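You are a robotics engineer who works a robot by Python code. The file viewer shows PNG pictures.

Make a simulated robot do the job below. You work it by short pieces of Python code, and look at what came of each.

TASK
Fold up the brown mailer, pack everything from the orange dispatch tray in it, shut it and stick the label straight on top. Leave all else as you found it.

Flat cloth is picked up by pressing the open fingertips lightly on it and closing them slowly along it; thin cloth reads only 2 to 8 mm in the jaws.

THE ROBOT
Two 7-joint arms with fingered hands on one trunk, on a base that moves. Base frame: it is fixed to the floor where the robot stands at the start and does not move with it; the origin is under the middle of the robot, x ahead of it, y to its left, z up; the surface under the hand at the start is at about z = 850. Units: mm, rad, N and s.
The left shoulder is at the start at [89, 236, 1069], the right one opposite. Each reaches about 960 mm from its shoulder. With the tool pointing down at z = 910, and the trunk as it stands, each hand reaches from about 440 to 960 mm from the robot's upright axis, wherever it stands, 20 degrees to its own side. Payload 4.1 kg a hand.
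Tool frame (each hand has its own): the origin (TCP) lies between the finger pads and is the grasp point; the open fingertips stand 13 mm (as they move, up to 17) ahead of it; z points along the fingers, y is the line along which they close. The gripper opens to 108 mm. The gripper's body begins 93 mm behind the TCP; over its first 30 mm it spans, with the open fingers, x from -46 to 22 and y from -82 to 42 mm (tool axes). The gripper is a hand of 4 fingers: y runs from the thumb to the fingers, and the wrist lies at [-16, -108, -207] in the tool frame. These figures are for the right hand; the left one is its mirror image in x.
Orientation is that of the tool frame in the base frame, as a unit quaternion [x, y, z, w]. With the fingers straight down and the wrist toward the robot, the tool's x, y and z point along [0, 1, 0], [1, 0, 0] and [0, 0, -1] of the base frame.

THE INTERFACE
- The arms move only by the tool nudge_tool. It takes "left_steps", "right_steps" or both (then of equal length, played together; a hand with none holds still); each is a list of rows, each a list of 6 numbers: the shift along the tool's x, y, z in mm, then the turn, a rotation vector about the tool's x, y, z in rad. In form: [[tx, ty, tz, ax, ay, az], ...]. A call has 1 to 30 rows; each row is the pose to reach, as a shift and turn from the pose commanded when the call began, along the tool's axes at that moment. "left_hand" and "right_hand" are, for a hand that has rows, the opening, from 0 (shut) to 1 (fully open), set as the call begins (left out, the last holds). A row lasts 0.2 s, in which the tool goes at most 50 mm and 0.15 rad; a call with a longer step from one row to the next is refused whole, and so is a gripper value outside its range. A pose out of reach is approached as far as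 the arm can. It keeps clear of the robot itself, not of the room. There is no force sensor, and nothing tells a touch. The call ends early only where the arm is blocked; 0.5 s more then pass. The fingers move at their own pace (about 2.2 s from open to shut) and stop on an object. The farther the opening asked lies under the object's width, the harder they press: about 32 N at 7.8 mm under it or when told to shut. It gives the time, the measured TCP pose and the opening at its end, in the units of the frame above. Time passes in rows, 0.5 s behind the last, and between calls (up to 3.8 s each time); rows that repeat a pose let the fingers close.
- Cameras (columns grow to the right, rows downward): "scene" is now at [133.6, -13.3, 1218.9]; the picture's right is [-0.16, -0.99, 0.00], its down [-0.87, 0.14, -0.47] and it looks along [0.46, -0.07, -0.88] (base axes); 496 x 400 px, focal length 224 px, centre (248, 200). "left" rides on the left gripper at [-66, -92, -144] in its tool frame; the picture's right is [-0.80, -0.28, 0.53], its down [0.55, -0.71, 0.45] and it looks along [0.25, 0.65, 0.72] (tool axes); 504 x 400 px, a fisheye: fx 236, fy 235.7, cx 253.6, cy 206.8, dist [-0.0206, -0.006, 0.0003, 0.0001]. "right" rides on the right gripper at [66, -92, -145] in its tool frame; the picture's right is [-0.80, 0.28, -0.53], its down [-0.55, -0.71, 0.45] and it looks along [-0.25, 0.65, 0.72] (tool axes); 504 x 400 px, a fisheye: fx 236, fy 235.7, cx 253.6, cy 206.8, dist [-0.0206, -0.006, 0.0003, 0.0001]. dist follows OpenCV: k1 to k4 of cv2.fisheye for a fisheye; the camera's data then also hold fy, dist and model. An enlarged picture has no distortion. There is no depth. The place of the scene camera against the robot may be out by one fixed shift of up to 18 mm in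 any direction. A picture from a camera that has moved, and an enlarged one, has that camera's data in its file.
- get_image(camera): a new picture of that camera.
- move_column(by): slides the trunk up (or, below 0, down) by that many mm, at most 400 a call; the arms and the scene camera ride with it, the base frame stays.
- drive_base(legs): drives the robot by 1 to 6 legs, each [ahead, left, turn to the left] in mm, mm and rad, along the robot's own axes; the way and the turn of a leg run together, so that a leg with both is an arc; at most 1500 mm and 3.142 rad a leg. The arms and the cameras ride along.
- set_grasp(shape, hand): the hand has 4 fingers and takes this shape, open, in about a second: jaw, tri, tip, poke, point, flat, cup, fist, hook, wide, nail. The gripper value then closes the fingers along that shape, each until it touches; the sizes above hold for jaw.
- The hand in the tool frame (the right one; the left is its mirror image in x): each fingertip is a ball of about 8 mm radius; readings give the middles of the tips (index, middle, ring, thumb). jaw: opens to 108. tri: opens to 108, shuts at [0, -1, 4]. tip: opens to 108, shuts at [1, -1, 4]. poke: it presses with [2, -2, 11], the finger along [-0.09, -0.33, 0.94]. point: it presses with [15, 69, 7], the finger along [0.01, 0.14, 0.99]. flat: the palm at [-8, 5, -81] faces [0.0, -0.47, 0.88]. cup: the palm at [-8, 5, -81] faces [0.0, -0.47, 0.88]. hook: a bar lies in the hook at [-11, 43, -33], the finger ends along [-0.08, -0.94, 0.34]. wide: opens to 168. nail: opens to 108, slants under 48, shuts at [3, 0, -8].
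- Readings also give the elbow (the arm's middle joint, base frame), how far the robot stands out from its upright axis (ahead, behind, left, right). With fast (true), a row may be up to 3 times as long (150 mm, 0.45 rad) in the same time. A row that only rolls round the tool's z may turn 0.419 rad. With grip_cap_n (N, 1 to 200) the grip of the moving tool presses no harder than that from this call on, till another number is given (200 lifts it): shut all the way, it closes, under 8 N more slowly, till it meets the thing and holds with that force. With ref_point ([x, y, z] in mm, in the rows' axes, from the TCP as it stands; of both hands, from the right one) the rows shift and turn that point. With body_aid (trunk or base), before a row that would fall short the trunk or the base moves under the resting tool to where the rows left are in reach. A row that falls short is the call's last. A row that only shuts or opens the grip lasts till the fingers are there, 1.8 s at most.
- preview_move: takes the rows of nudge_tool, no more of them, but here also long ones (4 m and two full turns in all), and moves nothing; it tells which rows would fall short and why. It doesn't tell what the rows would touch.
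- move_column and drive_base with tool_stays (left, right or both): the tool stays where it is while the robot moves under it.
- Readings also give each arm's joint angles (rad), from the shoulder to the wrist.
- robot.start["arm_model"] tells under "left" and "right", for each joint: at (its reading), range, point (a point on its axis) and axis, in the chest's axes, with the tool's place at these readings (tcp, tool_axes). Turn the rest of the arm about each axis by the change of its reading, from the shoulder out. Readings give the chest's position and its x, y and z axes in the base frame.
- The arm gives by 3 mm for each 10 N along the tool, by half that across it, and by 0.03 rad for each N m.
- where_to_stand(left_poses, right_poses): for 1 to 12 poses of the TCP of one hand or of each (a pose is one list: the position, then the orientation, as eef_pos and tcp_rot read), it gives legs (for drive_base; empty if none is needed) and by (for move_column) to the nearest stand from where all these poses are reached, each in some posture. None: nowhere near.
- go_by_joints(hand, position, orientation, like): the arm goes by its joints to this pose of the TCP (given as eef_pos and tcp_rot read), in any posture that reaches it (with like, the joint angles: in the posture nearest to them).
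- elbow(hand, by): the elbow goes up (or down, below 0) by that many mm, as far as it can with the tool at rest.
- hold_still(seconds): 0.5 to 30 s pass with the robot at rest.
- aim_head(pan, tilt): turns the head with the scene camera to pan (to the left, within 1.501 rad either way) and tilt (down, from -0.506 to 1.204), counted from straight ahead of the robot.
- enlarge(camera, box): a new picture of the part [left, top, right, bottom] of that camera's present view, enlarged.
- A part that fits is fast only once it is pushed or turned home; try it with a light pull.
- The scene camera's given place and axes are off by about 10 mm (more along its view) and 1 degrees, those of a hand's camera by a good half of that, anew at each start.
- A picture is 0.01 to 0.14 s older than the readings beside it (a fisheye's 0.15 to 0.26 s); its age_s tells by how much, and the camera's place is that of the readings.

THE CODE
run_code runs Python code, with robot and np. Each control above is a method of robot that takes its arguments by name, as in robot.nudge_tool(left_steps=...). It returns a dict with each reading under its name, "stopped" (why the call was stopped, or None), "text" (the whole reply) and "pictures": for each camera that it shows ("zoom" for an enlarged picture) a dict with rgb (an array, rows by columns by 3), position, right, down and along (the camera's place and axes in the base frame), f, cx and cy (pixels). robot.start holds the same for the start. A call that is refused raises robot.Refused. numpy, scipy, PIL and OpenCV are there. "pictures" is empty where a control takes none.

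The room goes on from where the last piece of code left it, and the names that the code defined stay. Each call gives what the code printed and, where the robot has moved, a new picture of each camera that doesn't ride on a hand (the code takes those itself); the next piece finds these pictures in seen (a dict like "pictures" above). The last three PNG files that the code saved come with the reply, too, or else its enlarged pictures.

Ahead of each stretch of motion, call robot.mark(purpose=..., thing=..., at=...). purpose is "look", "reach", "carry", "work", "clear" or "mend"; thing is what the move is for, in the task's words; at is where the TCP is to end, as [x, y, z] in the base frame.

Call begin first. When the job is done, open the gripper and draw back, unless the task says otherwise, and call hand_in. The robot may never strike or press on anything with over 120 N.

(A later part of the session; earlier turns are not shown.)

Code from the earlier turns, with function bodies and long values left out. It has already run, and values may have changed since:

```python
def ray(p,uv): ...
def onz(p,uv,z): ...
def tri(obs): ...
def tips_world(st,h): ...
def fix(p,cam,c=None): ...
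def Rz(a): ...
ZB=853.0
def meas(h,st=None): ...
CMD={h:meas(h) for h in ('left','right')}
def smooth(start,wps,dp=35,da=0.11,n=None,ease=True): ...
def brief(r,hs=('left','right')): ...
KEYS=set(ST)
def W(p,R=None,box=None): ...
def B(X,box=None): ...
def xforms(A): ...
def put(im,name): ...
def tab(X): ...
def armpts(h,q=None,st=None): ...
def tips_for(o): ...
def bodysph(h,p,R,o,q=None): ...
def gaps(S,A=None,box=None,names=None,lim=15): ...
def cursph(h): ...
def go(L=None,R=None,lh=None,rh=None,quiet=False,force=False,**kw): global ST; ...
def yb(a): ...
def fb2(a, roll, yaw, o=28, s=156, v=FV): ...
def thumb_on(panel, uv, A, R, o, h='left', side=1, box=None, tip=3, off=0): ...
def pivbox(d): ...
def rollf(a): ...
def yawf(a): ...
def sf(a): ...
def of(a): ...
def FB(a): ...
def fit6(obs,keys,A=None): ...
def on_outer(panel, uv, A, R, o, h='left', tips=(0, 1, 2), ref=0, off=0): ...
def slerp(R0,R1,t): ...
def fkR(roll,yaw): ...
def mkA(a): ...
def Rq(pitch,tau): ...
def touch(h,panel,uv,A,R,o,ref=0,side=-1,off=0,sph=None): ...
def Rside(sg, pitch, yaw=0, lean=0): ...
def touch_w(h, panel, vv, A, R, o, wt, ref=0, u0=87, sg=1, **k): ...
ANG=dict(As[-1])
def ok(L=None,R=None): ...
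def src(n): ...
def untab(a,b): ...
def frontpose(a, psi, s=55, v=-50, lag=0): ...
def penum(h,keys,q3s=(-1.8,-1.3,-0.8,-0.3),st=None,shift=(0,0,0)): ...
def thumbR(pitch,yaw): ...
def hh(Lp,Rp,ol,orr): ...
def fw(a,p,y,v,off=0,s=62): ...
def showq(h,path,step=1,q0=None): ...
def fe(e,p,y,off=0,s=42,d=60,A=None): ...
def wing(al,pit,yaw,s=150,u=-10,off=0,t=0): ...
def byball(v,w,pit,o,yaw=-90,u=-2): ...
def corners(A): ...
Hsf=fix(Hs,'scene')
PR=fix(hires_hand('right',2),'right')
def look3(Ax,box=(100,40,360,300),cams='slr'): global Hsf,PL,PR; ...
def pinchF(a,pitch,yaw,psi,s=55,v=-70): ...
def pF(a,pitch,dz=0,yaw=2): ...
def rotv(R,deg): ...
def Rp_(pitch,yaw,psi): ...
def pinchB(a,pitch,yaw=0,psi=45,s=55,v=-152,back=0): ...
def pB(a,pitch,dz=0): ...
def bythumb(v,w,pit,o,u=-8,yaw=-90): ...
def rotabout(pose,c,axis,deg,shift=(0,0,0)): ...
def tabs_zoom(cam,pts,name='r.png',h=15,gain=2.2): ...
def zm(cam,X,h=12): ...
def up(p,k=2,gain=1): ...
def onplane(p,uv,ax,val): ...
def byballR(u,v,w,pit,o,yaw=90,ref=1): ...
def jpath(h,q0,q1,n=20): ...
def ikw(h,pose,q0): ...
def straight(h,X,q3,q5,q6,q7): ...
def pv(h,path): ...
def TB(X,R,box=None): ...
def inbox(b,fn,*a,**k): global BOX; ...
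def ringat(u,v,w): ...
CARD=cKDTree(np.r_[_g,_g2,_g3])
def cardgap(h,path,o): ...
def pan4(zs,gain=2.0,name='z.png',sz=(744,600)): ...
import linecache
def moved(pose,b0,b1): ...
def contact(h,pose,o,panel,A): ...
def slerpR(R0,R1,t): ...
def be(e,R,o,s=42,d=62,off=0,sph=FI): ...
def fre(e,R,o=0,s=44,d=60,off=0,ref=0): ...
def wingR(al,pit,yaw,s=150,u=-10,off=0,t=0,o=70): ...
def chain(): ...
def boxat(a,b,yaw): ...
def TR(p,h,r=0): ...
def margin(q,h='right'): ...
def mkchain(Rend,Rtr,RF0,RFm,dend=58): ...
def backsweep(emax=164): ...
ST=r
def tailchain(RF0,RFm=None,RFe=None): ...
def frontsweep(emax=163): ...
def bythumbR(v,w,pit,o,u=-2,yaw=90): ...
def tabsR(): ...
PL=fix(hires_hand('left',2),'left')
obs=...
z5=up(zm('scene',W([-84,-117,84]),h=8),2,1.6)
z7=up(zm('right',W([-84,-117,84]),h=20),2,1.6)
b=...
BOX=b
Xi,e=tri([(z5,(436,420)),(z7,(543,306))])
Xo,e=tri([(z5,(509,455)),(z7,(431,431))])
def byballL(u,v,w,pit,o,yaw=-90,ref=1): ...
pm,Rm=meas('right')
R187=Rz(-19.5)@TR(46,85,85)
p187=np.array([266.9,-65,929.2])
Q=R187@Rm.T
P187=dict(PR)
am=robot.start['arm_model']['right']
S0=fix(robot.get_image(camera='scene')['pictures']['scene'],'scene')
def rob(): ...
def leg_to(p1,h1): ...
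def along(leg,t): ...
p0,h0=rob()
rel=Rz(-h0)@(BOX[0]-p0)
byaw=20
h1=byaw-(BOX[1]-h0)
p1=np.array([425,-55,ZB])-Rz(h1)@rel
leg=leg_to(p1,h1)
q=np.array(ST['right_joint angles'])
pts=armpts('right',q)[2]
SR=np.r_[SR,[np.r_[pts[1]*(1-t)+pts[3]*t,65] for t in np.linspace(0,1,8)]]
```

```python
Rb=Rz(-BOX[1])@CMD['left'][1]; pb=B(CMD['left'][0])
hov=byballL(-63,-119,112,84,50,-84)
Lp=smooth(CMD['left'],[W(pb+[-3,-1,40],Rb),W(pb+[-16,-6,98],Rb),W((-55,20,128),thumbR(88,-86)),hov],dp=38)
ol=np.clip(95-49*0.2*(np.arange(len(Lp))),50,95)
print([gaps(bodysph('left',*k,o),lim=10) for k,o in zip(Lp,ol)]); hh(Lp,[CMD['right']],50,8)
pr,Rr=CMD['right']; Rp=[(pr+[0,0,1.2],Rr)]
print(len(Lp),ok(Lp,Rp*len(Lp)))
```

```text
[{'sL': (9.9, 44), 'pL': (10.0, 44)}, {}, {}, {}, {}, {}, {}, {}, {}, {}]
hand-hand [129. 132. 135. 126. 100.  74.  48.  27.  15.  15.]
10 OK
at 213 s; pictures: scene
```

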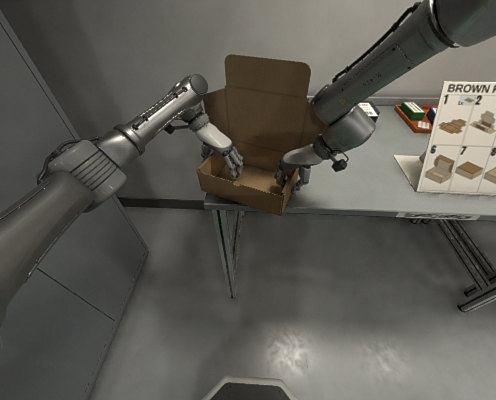

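```python
robot.mark(purpose='reach',thing='top of the right double wall of the brown mailer',at=[float(x) for x in Lp[-1][0]])
go(Lp,Rp*len(Lp),lh=50/108)
pa,ha=rob(); endp=p1+Rz(h1-ha)@(CMD['right'][0]-pa); endp[2]=CMD['right'][0][2]
robot.mark(purpose='carry',thing='brown mailer (slide it onto the bench, next to the tray)',at=[float(x) for x in endp])
leg=leg_to(p1,h1); r=robot.drive_base(legs=[leg]); ST=r
print(r['stopped'],r['robot x, y, heading'],r['chest position'],[l for l in r['text'].split('\n') if l.split(':')[0] not in KEYS])
pb_,hb=rob()
def ride(pose,pa,ha,pb,hb): Q=Rz(hb-ha); return pb+Q@(pose[0]-pa),Q@pose[1]
for h in CMD: CMD[h]=ride(CMD[h],pa,ha,pb_,hb)
BOX=[pb_+Rz(hb-ha)@(BOX[0]-pa),BOX[1]+hb-ha]; brief(r); print(BOX)
look3(ANG,(150,60,370,260),cams='slr')
```

```text
t 215.3 chest z 1156.4
left tcp [202.2  57.4 968.3] dev [ 2.2 -1.3  2.6] rot dev [-0.004  0.006  0.008] open 49.8 q [ 1.11  0.54 -0.7   1.74  1.68 -1.4  -0.56] elb [  61.  440. 1048.]
right tcp [254.8  -9.  874.9] dev [ 0.8  2.1 -0.3] rot dev [ 0.008 -0.002  0.005] open 12.2 q [ 2.05  0.56 -2.5   1.5  -2.66 -0.44 -1.62] elb [  30. -166. 1357.]
None [-82.0, -531.5, 0.702] [-80.9, -530.5, 1157.0] []
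left tcp [ 385.7 -175.9  967. ] dev [-4.9 -0.9  1.3] rot dev [-0.008  0.006  0.006] open 49.8 q [ 1.1   0.54 -0.7   1.74  1.68 -1.4  -0.56] elb [  23.   12. 1048.]
right tcp [ 471.4 -188.   874.3] dev [-6.2  2.  -0.9] rot dev [0.01  0.005 0.007] open 10.9 q [ 2.05  0.56 -2.5   1.5  -2.66 -0.44 -1.62] elb [ 414. -455. 1356.]
[array([432.772, -66.931, 853.   ]), np.float64(19.89682106456682)]
at 220 s; pictures: scene, s.png, l.png, r.png
```

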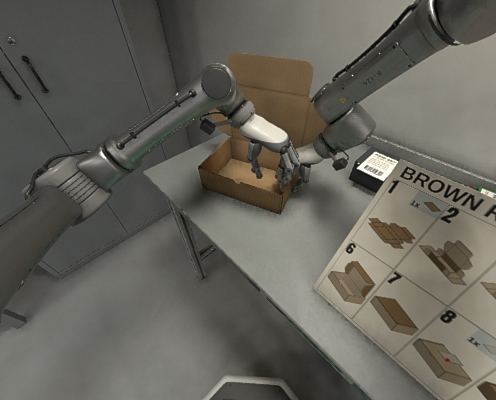

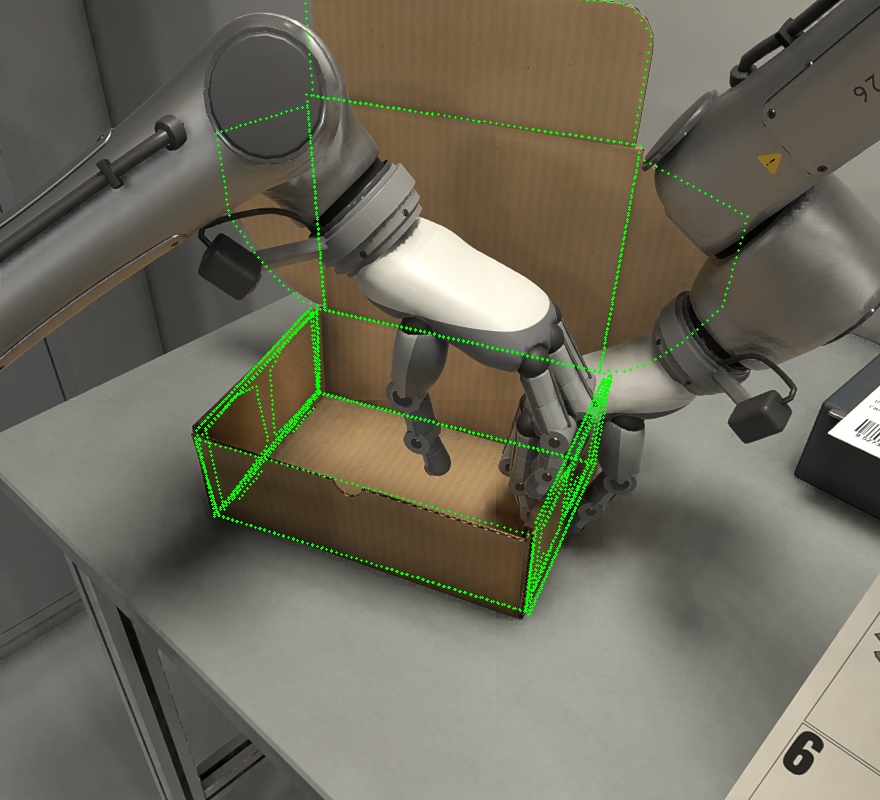

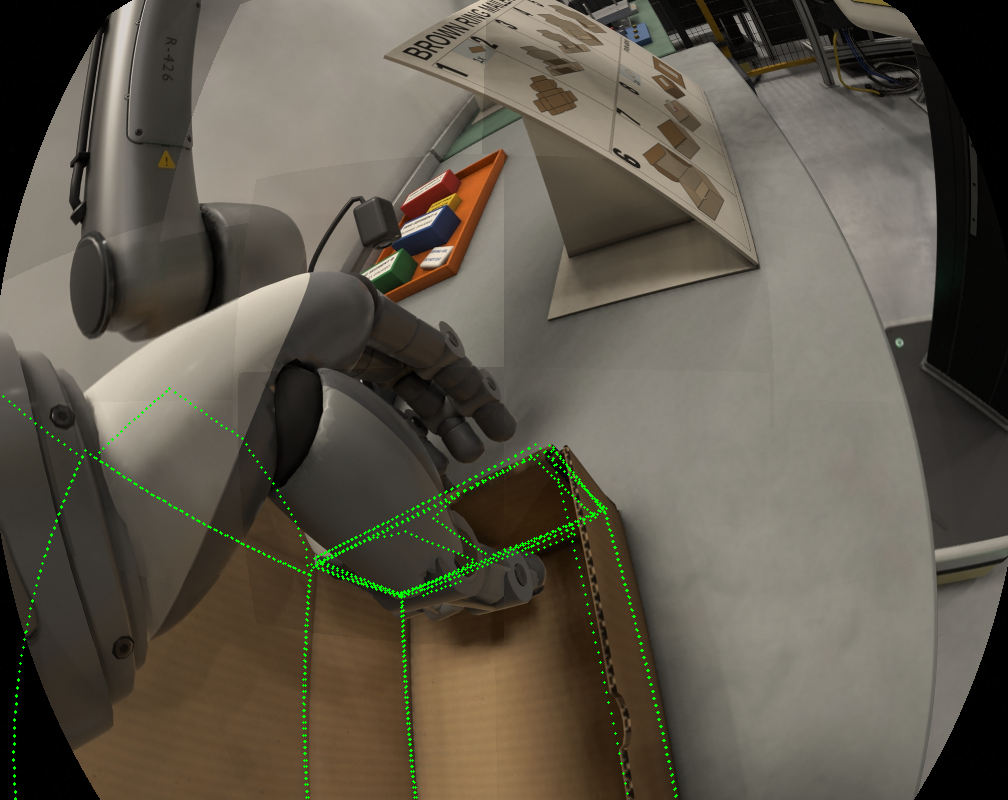

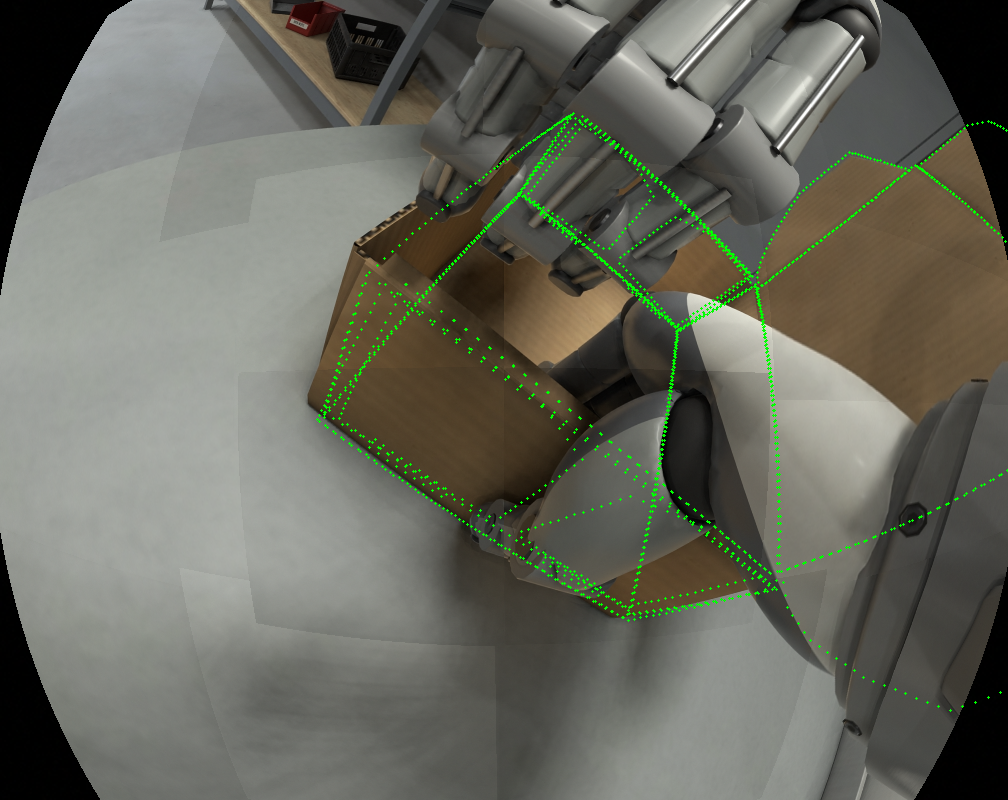

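```python
sh=np.array([-6.4,-0.7,0])
for h in CMD: CMD[h]=(CMD[h][0]+sh,CMD[h][1])
BOX=[BOX[0]+sh,BOX[1]]
obs=[(Hsf,'front',(-169,125),(194,433)),(Hsf,'base',(-87,125),(214,514)),(Hsf,'front',(-169,-125),(524,539)),(Hsf,'base',(-87,-125),(520,616)),(Hsf,'lid',(339,-117),(640,147)),(Hsf,'back',(169,125),(318,305)),
(PR,'front',(-169,-125),(355,243)),(PR,'base',(-87,-128),(313,405)),(PR,'fL',(306.5,190.5),(848,152)),(PL,'front',(-169,-125),(566,446)),(PL,'base',(-87,-125),(619,511))]
A,b=fit6(obs,['front','lid'],ANG); BOX=b
z5=up(zm('left',W([-84,-122,84]),h=20),2,1.6); z7=up(zm('right',W([-84,-122,84]),h=20),2,1.6)
put(z5['rgb'],'l.png'); put(z7['rgb'],'r.png')
TL1=up(zm('left',np.array([720,-720,870.]),h=48),2,1.3); put(TL1['rgb'],'z.png')
```

```text
{'front': 84.7, 'lid': 7.6} xy [430.3 -67.2] yaw 17.8 dz,pitch,roll [ 1.9 -0.7 -0.4] res [-4.  4.  2. -1.  0.  2. -2.  0. -1.  1.  2.  0.  2.  1. -2. -1.  3. -1. -1. -3. -3.  1.]
at 220 s; pictures: l.png, r.png, z.png
```

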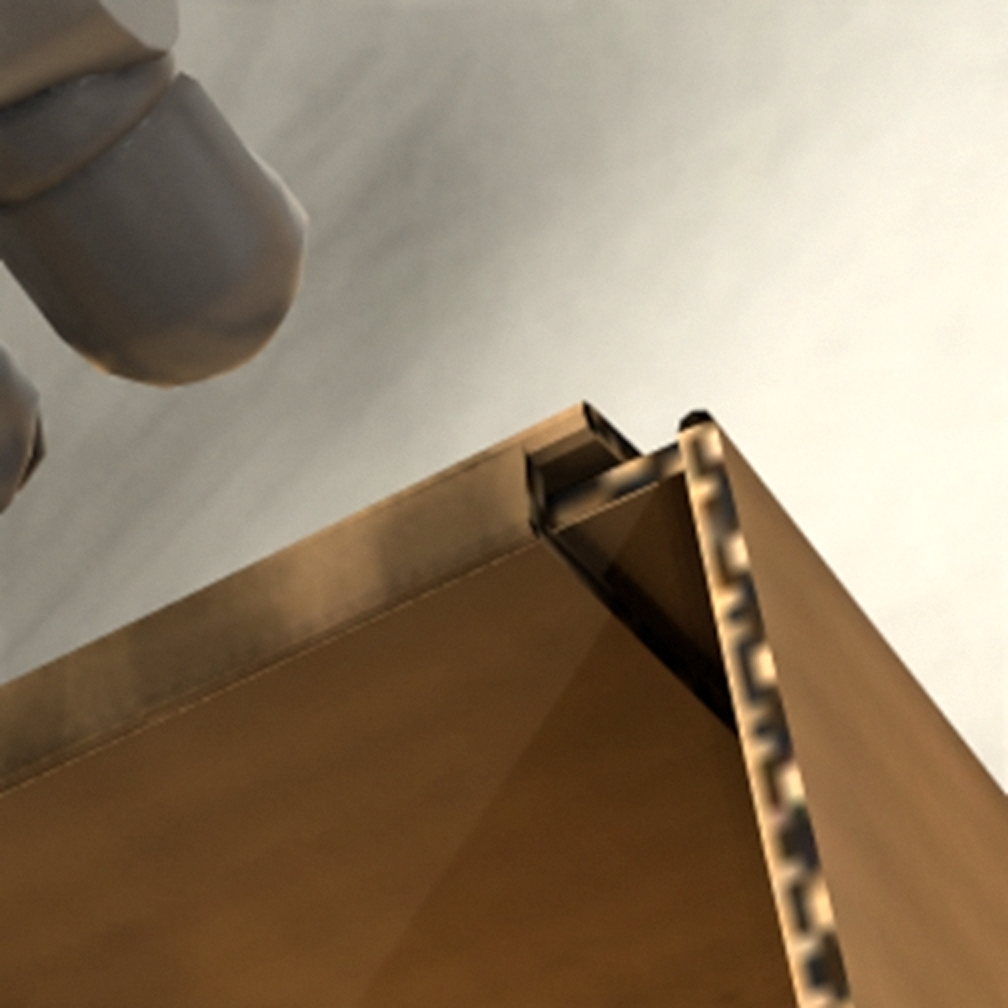

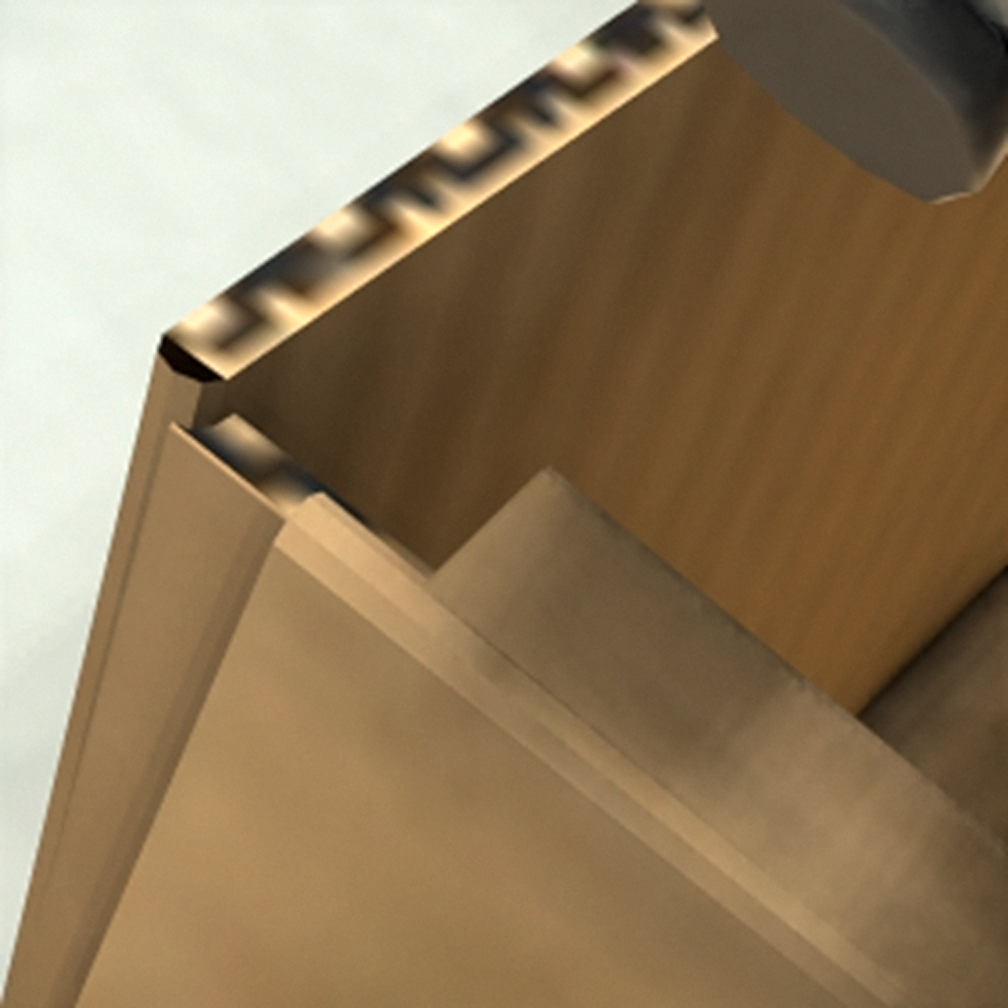

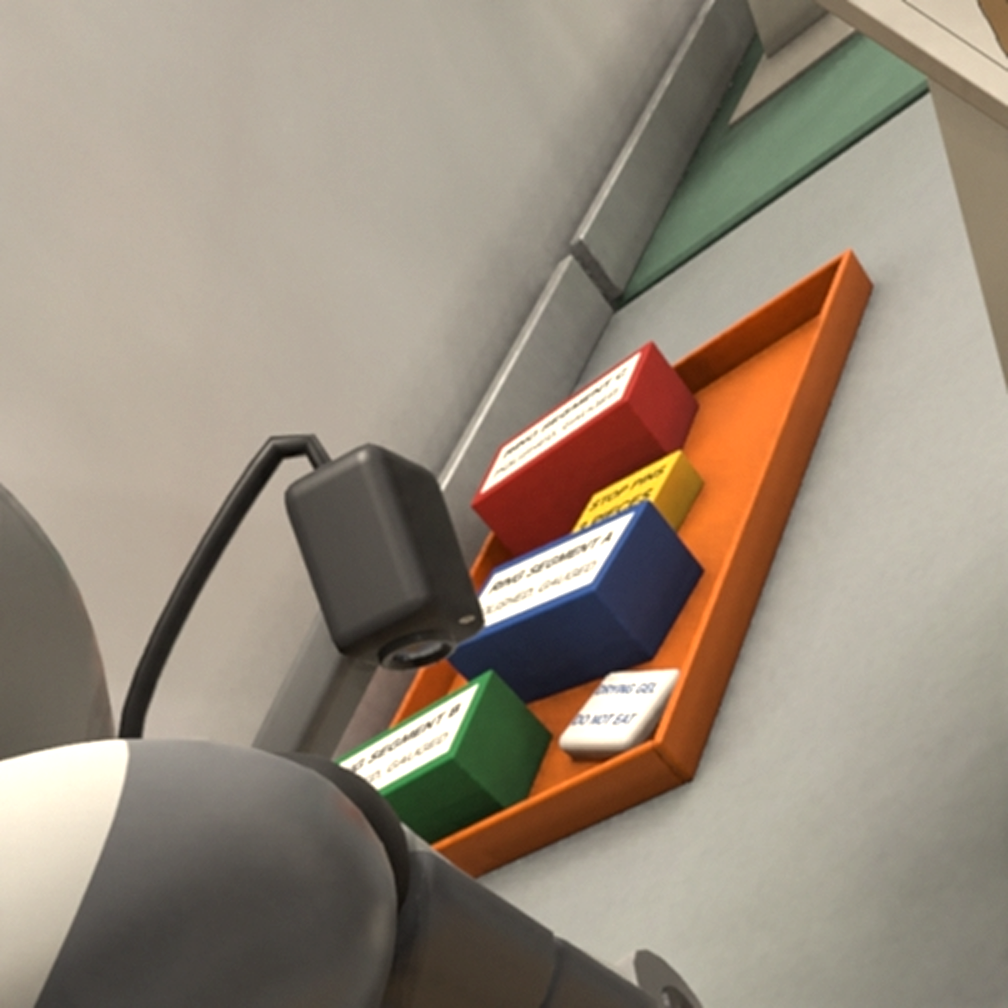

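```python
Xi,e=tri([(z5,(533,528)),(z7,(549,468))]); print('inner corner',B(Xi).round(1),np.round(e,2))
T=B(tips_world(ST,'left')); print(T.round(1)); print(B(tips_world(ST,'right')).round(1))
ub=Rz(BOX[1])@np.array([1,0,0.]); vb=Rz(BOX[1])@np.array([0,1,0.])
dv=(B(Xi)[1]-1.2)-T[:2,1].mean(); dw=(B(Xi)[2]+7.8)-T[:2,2].mean(); du=max(0,(B(Xi)[0]+4)-T[0,0]); print(du,dv,dw)
pl,Rl=CMD['left']; s_=ub*du+vb*dv
Lp=[(pl+s_*0.8+[0,0,dw*0.45],Rl),(pl+s_+[0,0,dw+2],Rl),(pl+s_+[0,0,dw-3],Rl),(pl+s_+[0,0,dw-8],Rl),(pl+s_+[0,0,dw-12],Rl)]
hh(Lp,[CMD['right']],50,8)
robot.mark(purpose='work',thing='top of the right double wall (press the tabs home)',at=[float(x) for x in Lp[-1][0]])
go(Lp,None)
print(B(tips_world(ST,'left')).round(1))
z1=zm('left',W([-46,-121,1]),h=22); z4=zm('left',W([-84,-122,84]),h=20); z6=zm('scene',W([-84,-122,80]),h=8); z8=zm('right',W([-84,-122,84]),h=20)
pan4([up(z1,1,1.5),z4,z6,z8],1.8,'z.png')
```

```text
inner corner [ -85.2 -119.5   84.2] [0.44 0.44]
[[ -80.1 -123.1  113.5]
 [ -61.5 -121.4  112.5]
 [ -44.9 -118.5  116.3]
 [ -77.6  -57.4  107.1]]
[[  -8.6 -114.3   16.9]
 [  10.8 -113.9   18.5]
 [  28.7 -112.4   23. ]
 [   0.8 -133.5   20.7]]
0 1.5234508429887228 -20.998221725007298
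hand-hand [14. 13. 13. 13. 12.]
t 221.5 chest z 1157.7
left tcp [ 385.6 -175.   943.7] dev [ 1.8 -0.8 11. ] rot dev [-0.027 -0.006  0.007] open 50.0 q [ 1.06  0.53 -0.71  1.73  1.66 -1.38 -0.6 ] elb [  17.    9. 1033.]
right tcp [ 471.2 -188.1  874.3] dev [-0.   2.6 -0.9] rot dev [0.01  0.005 0.007] open 10.9 q [ 2.05  0.56 -2.5   1.5  -2.66 -0.44 -1.62] elb [ 415. -452. 1355.]
[[ -79.9 -122.2   90.9]
 [ -60.2 -120.1   91.4]
 [ -44.8 -117.5   93.9]
 [ -77.3  -56.7   83.1]]
at 221 s; pictures: scene, z.png
```

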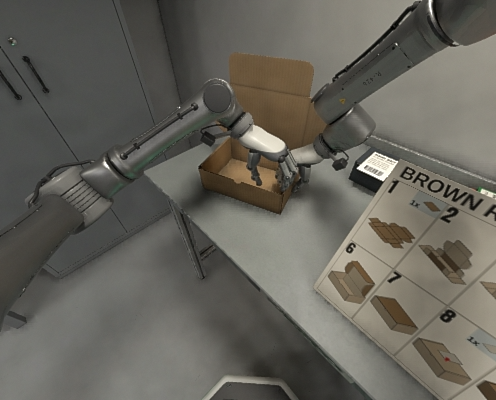

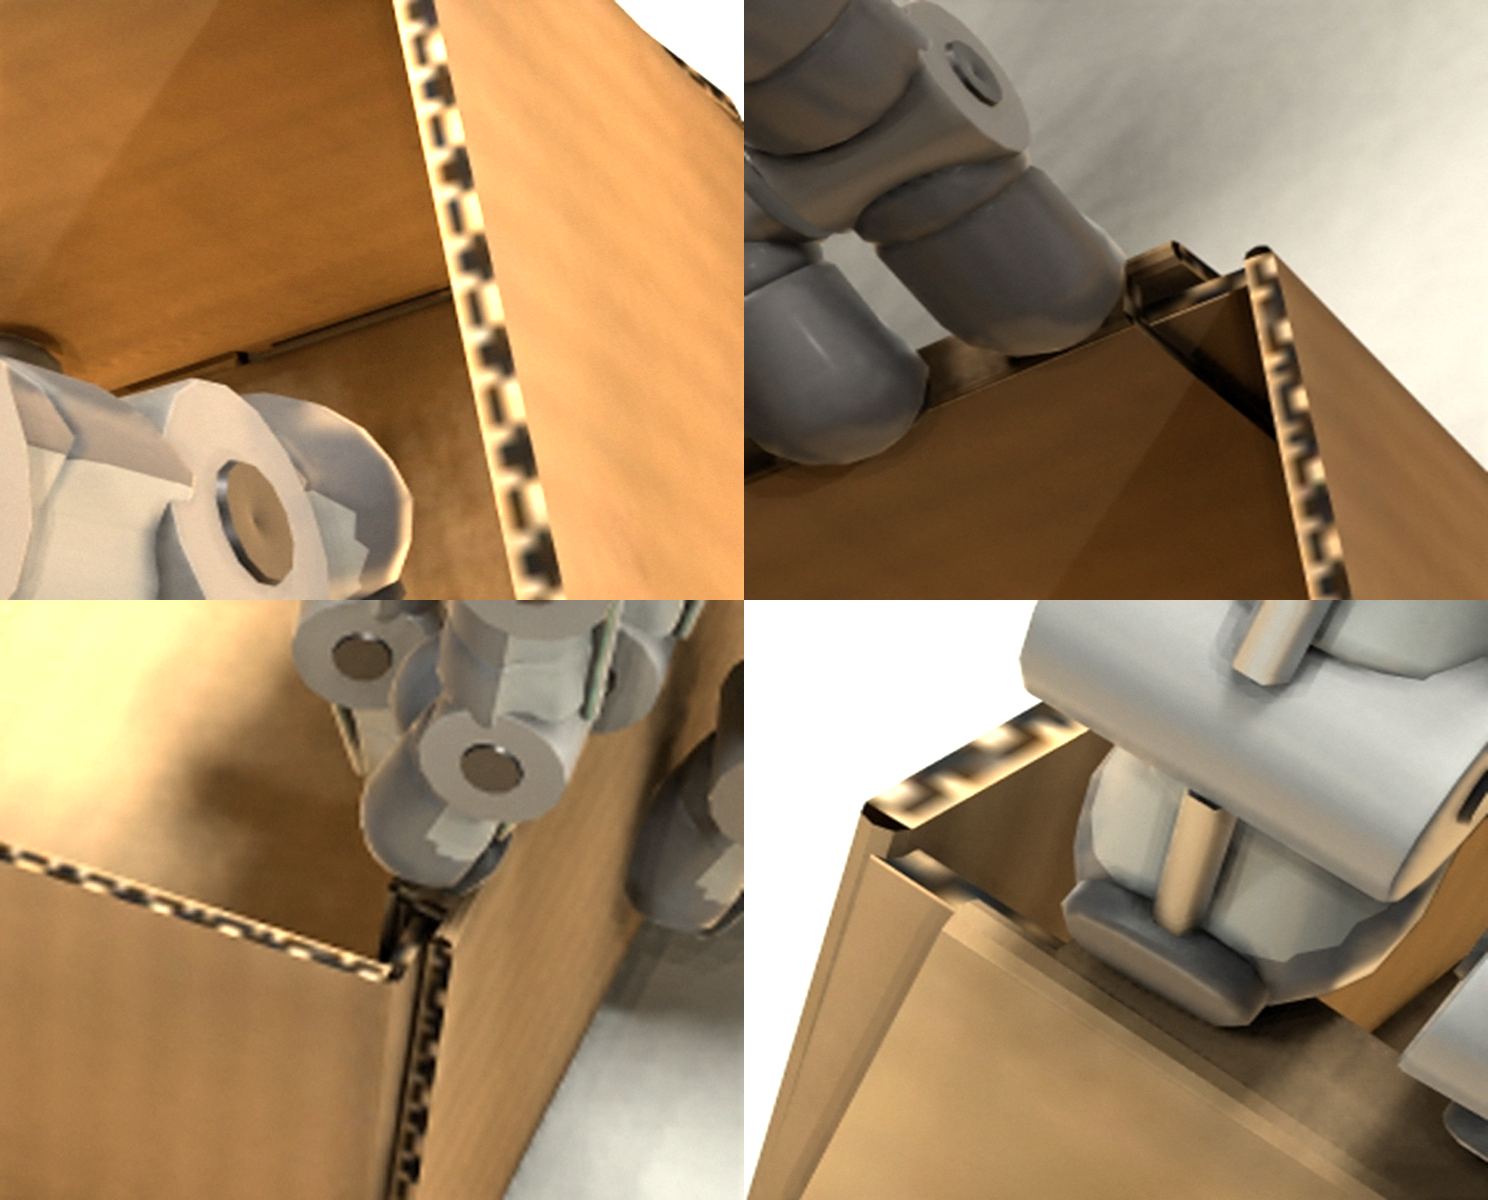

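```python
def vert(p,uvb,uvt,z0):
    X=onz(p,uvb,z0); d=ray(p,uvt); t=((X-p['position'])[:2]@d[:2])/(d[:2]@d[:2]); return X.round(0), round(float(p['position'][2]+d[2]*t),1)
print('tray NL',vert(TL1,(690,782),(657,742),851)); print('tray NR',vert(TL1,(873,285),(850,250),851))
print('green NL',vert(TL1,(502,809),(451,752),854),'NR',vert(TL1,(550,736),(492,671),854))
print('blue NL',vert(TL1,(648,661),(596,592),854),'NR',vert(TL1,(702,570),(648,501),854))
print('red NR',vert(TL1,(698,403),(652,342),854)); print('yellow NR',vert(TL1,(704,484),(681,450),854))
print('sachet',[onz(TL1,uv,863).round().tolist() for uv in [(559,742),(622,738),(679,672),(607,673)]])
print('red top',[onz(TL1,uv,893).round().tolist() for uv in [(652,342),(626,403),(473,505)]])
```

```text
tray NL (array([ 616., -554.,  851.]), 870.3)
tray NR (array([ 600., -893.,  851.]), 869.2)
green NL (array([ 730., -596.,  854.]), 884.7) NR (array([ 716., -634.,  854.]), 889.3)
blue NL (array([ 665., -651.,  854.]), 888.1) NR (array([ 650., -703.,  854.]), 889.2)
red NR (array([ 703., -880.,  854.]), 888.7)
yellow NR (array([ 672., -784.,  854.]), 871.6)
sachet [[691.0, -606.0, 863.0], [649.0, -584.0, 863.0], [628.0, -610.0, 863.0], [676.0, -640.0, 863.0]]
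red top [[694.0, -864.0, 893.0], [694.0, -810.0, 893.0], [798.0, -812.0, 893.0]]
at 221 s; pictures: none, as the robot has not moved
```

```python
pr,Rr=CMD['right']; Rp=[(pr+vb*1.5,Rr),(pr+vb*2.5+[0,0,1],Rr)]
robot.mark(purpose='clear',thing='right double wall of the brown mailer',at=[float(x) for x in pr+[0,0,175]])
go(None,Rp,rh=54/108,quiet=True)
print(B(tips_world(ST,'right')).round(1),ST['right_opening'])
z1=zm('left',W([-46,-121,1]),h=22); print(gaps(cursph('right'),lim=14))
c0=np.array(ST['chest position'])
put(up(z1,2,2.5)['rgb'],'z.png')
```

```text
[[ -11.2  -91.8   17.5]
 [   6.5  -88.7   17.6]
 [  24.1  -87.4   21.4]
 [   5.4 -161.7   20.5]] 54.4
{'base': (8.8, 0)}
at 223 s; pictures: scene, z.png
```

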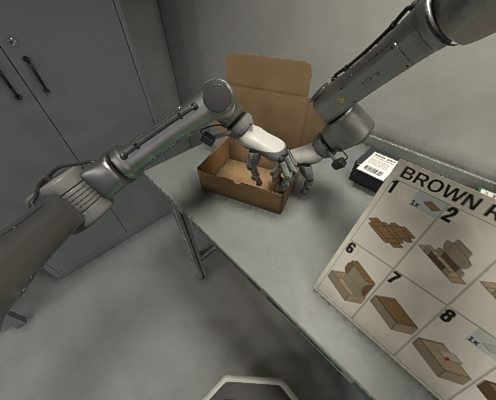

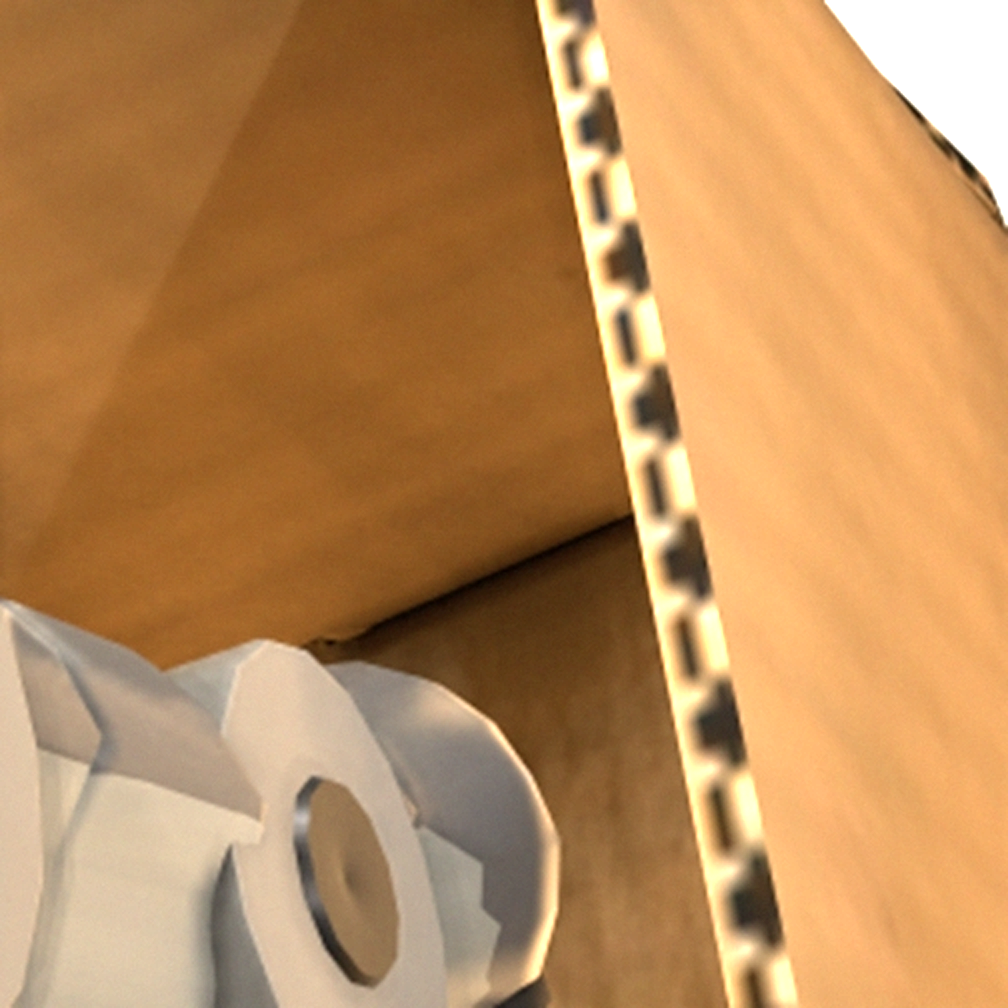

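```python
r=robot.move_column(by=175); ST=r; dz=r['chest position'][2]-c0[2]; print(r['stopped'],r['chest position'],dz)
for h in CMD: CMD[h]=(CMD[h][0]+[0,0,175],CMD[h][1])
brief(r)
z1=zm('left',W([-46,-121,1]),h=18); z4=zm('left',W([46,-121,1]),h=18); z6=zm('right',W([-46,121,1]),h=18); z8=zm('right',W([46,121,1]),h=18)
pan4([z1,z4,z6,z8],2.2,'z.png')
robot.mark(purpose='look',thing='orange dispatch tray',at=[float(x) for x in CMD['right'][0]])
r=robot.aim_head(pan=-0.62,tilt=0.8); ST=r
look3(ANG,(0,60,496,330),cams='s')
```

```text
None [-80.6, -529.6, 1329.8] 172.29999999999995
left tcp [ 385.9 -172.3 1108.2] dev [2.1 1.9 0.5] rot dev [-0.007  0.004  0.01 ] open 49.0 q [ 1.06  0.53 -0.73  1.73  1.64 -1.38 -0.59] elb [  18.    9. 1206.]
right tcp [ 471.9 -185.6 1049.9] dev [ 1.4  2.7 -1.3] rot dev [0.007 0.006 0.007] open 54.3 q [ 2.06  0.55 -2.51  1.5  -2.66 -0.44 -1.61] elb [ 410. -452. 1527.]
at 227 s; pictures: scene, z.png, s.png
```

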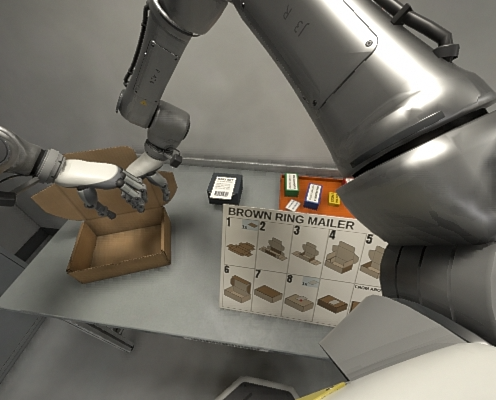

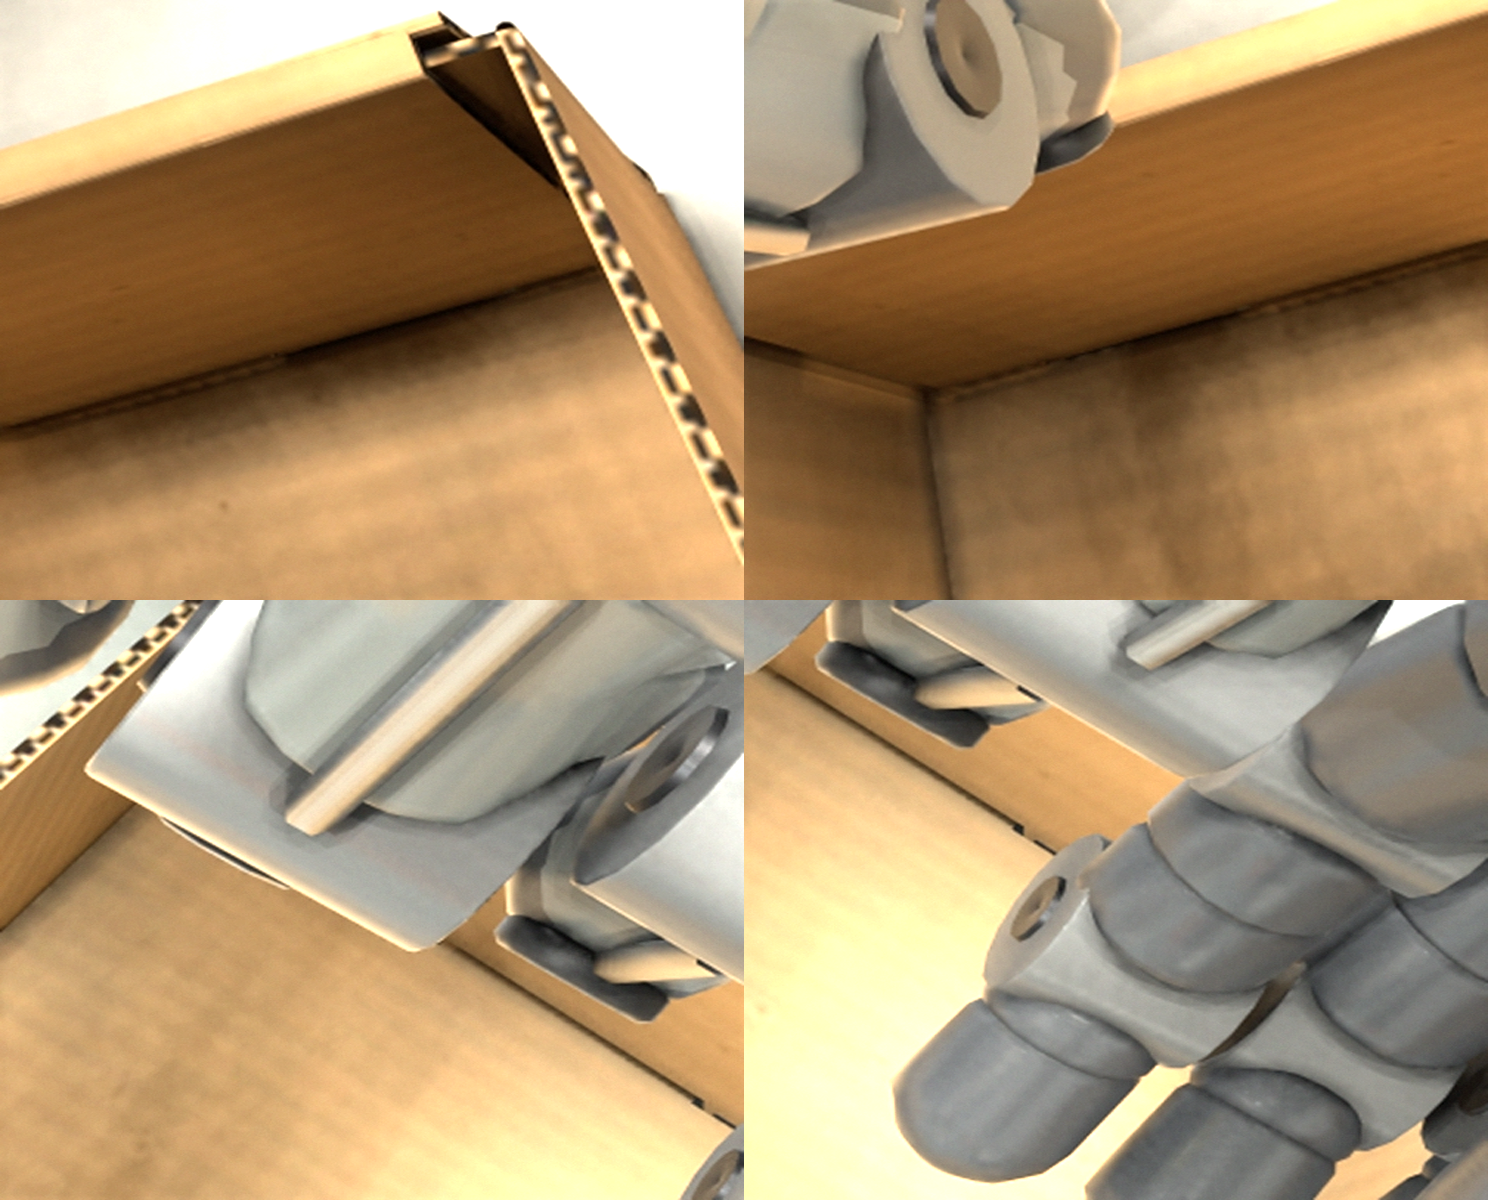

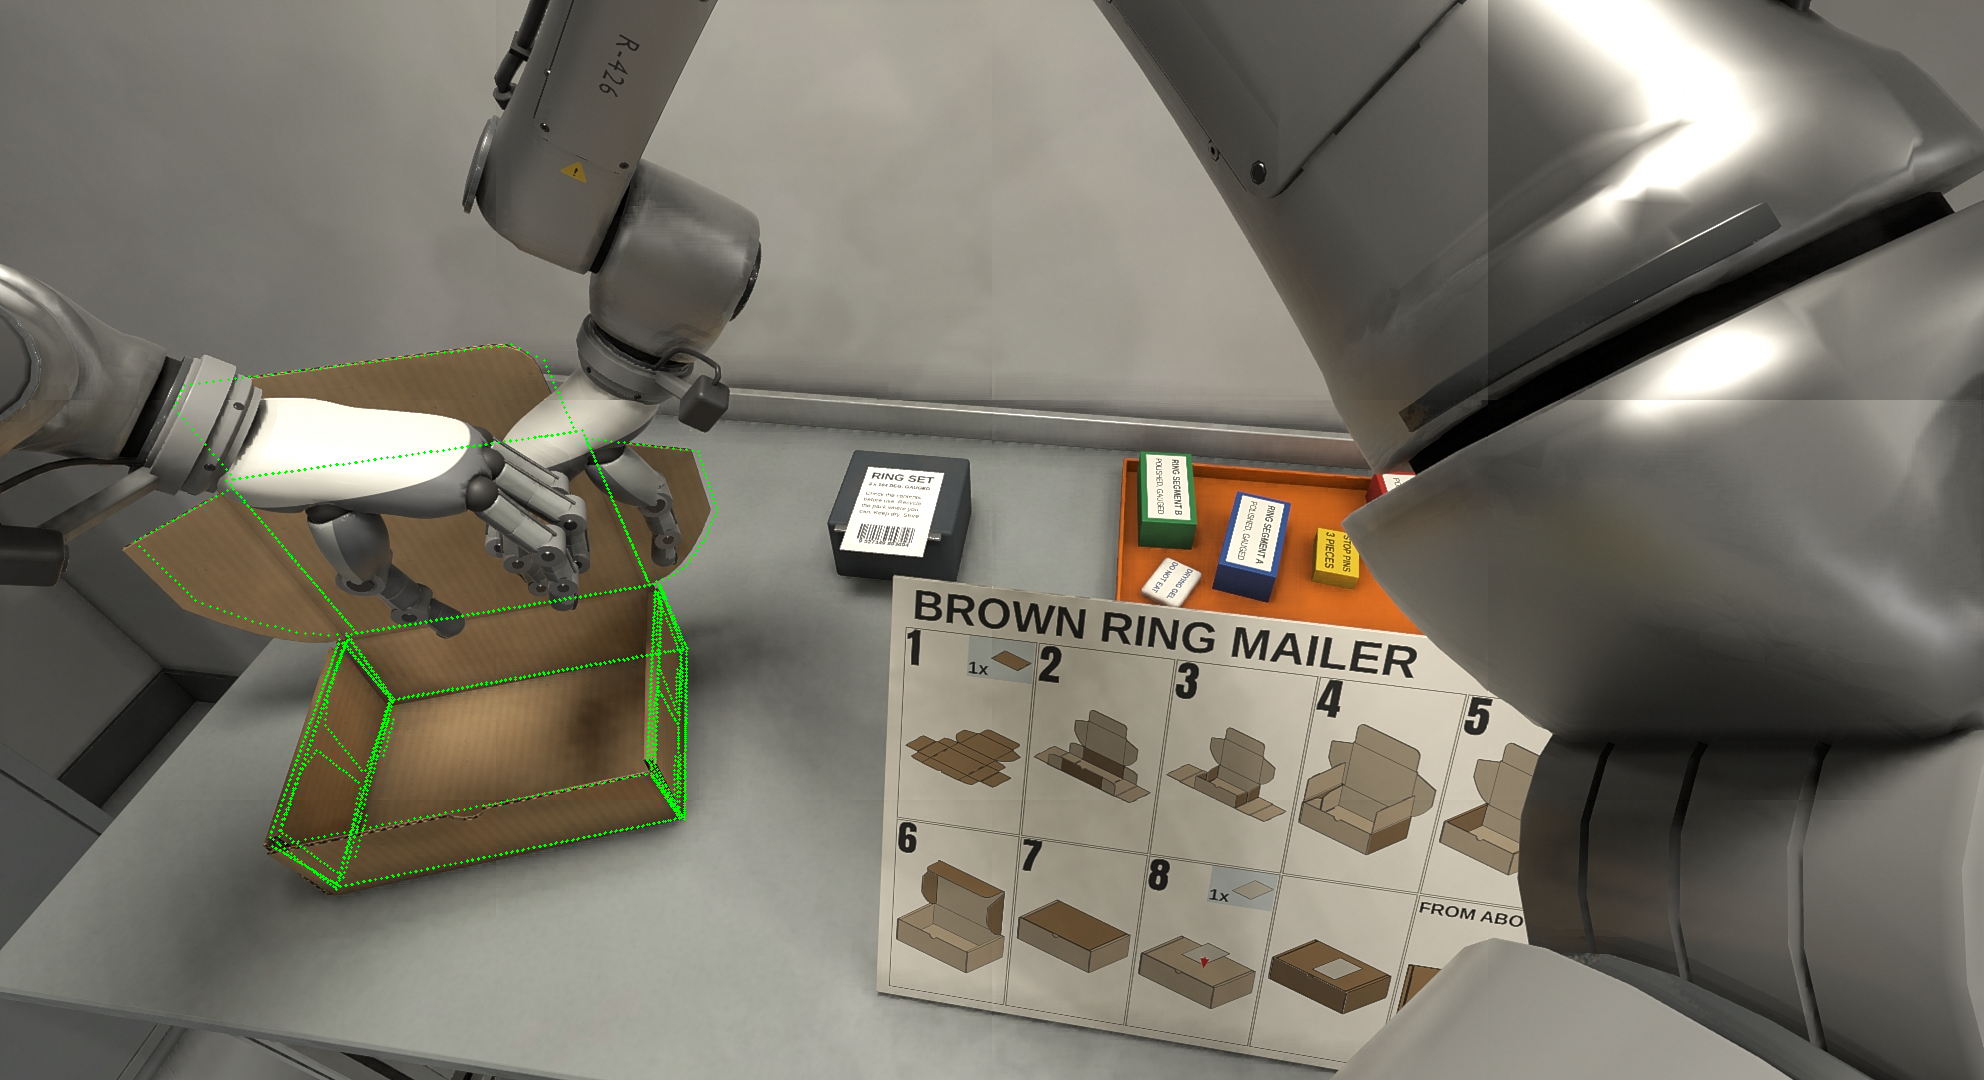

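```python
TS=up(zm('scene',np.array([725,-690,870.]),h=34),3,1.2); put(TS['rgb'],'s.png')
TL2=up(zm('left',np.array([720,-730,870.]),h=50),3,1.3); put(TL2['rgb'],'l.png')
print(TS['rgb'].shape,TL2['rgb'].shape)
```

```text
(1200, 1488, 3) (1512, 1512, 3)
at 227 s; pictures: s.png, l.png
```

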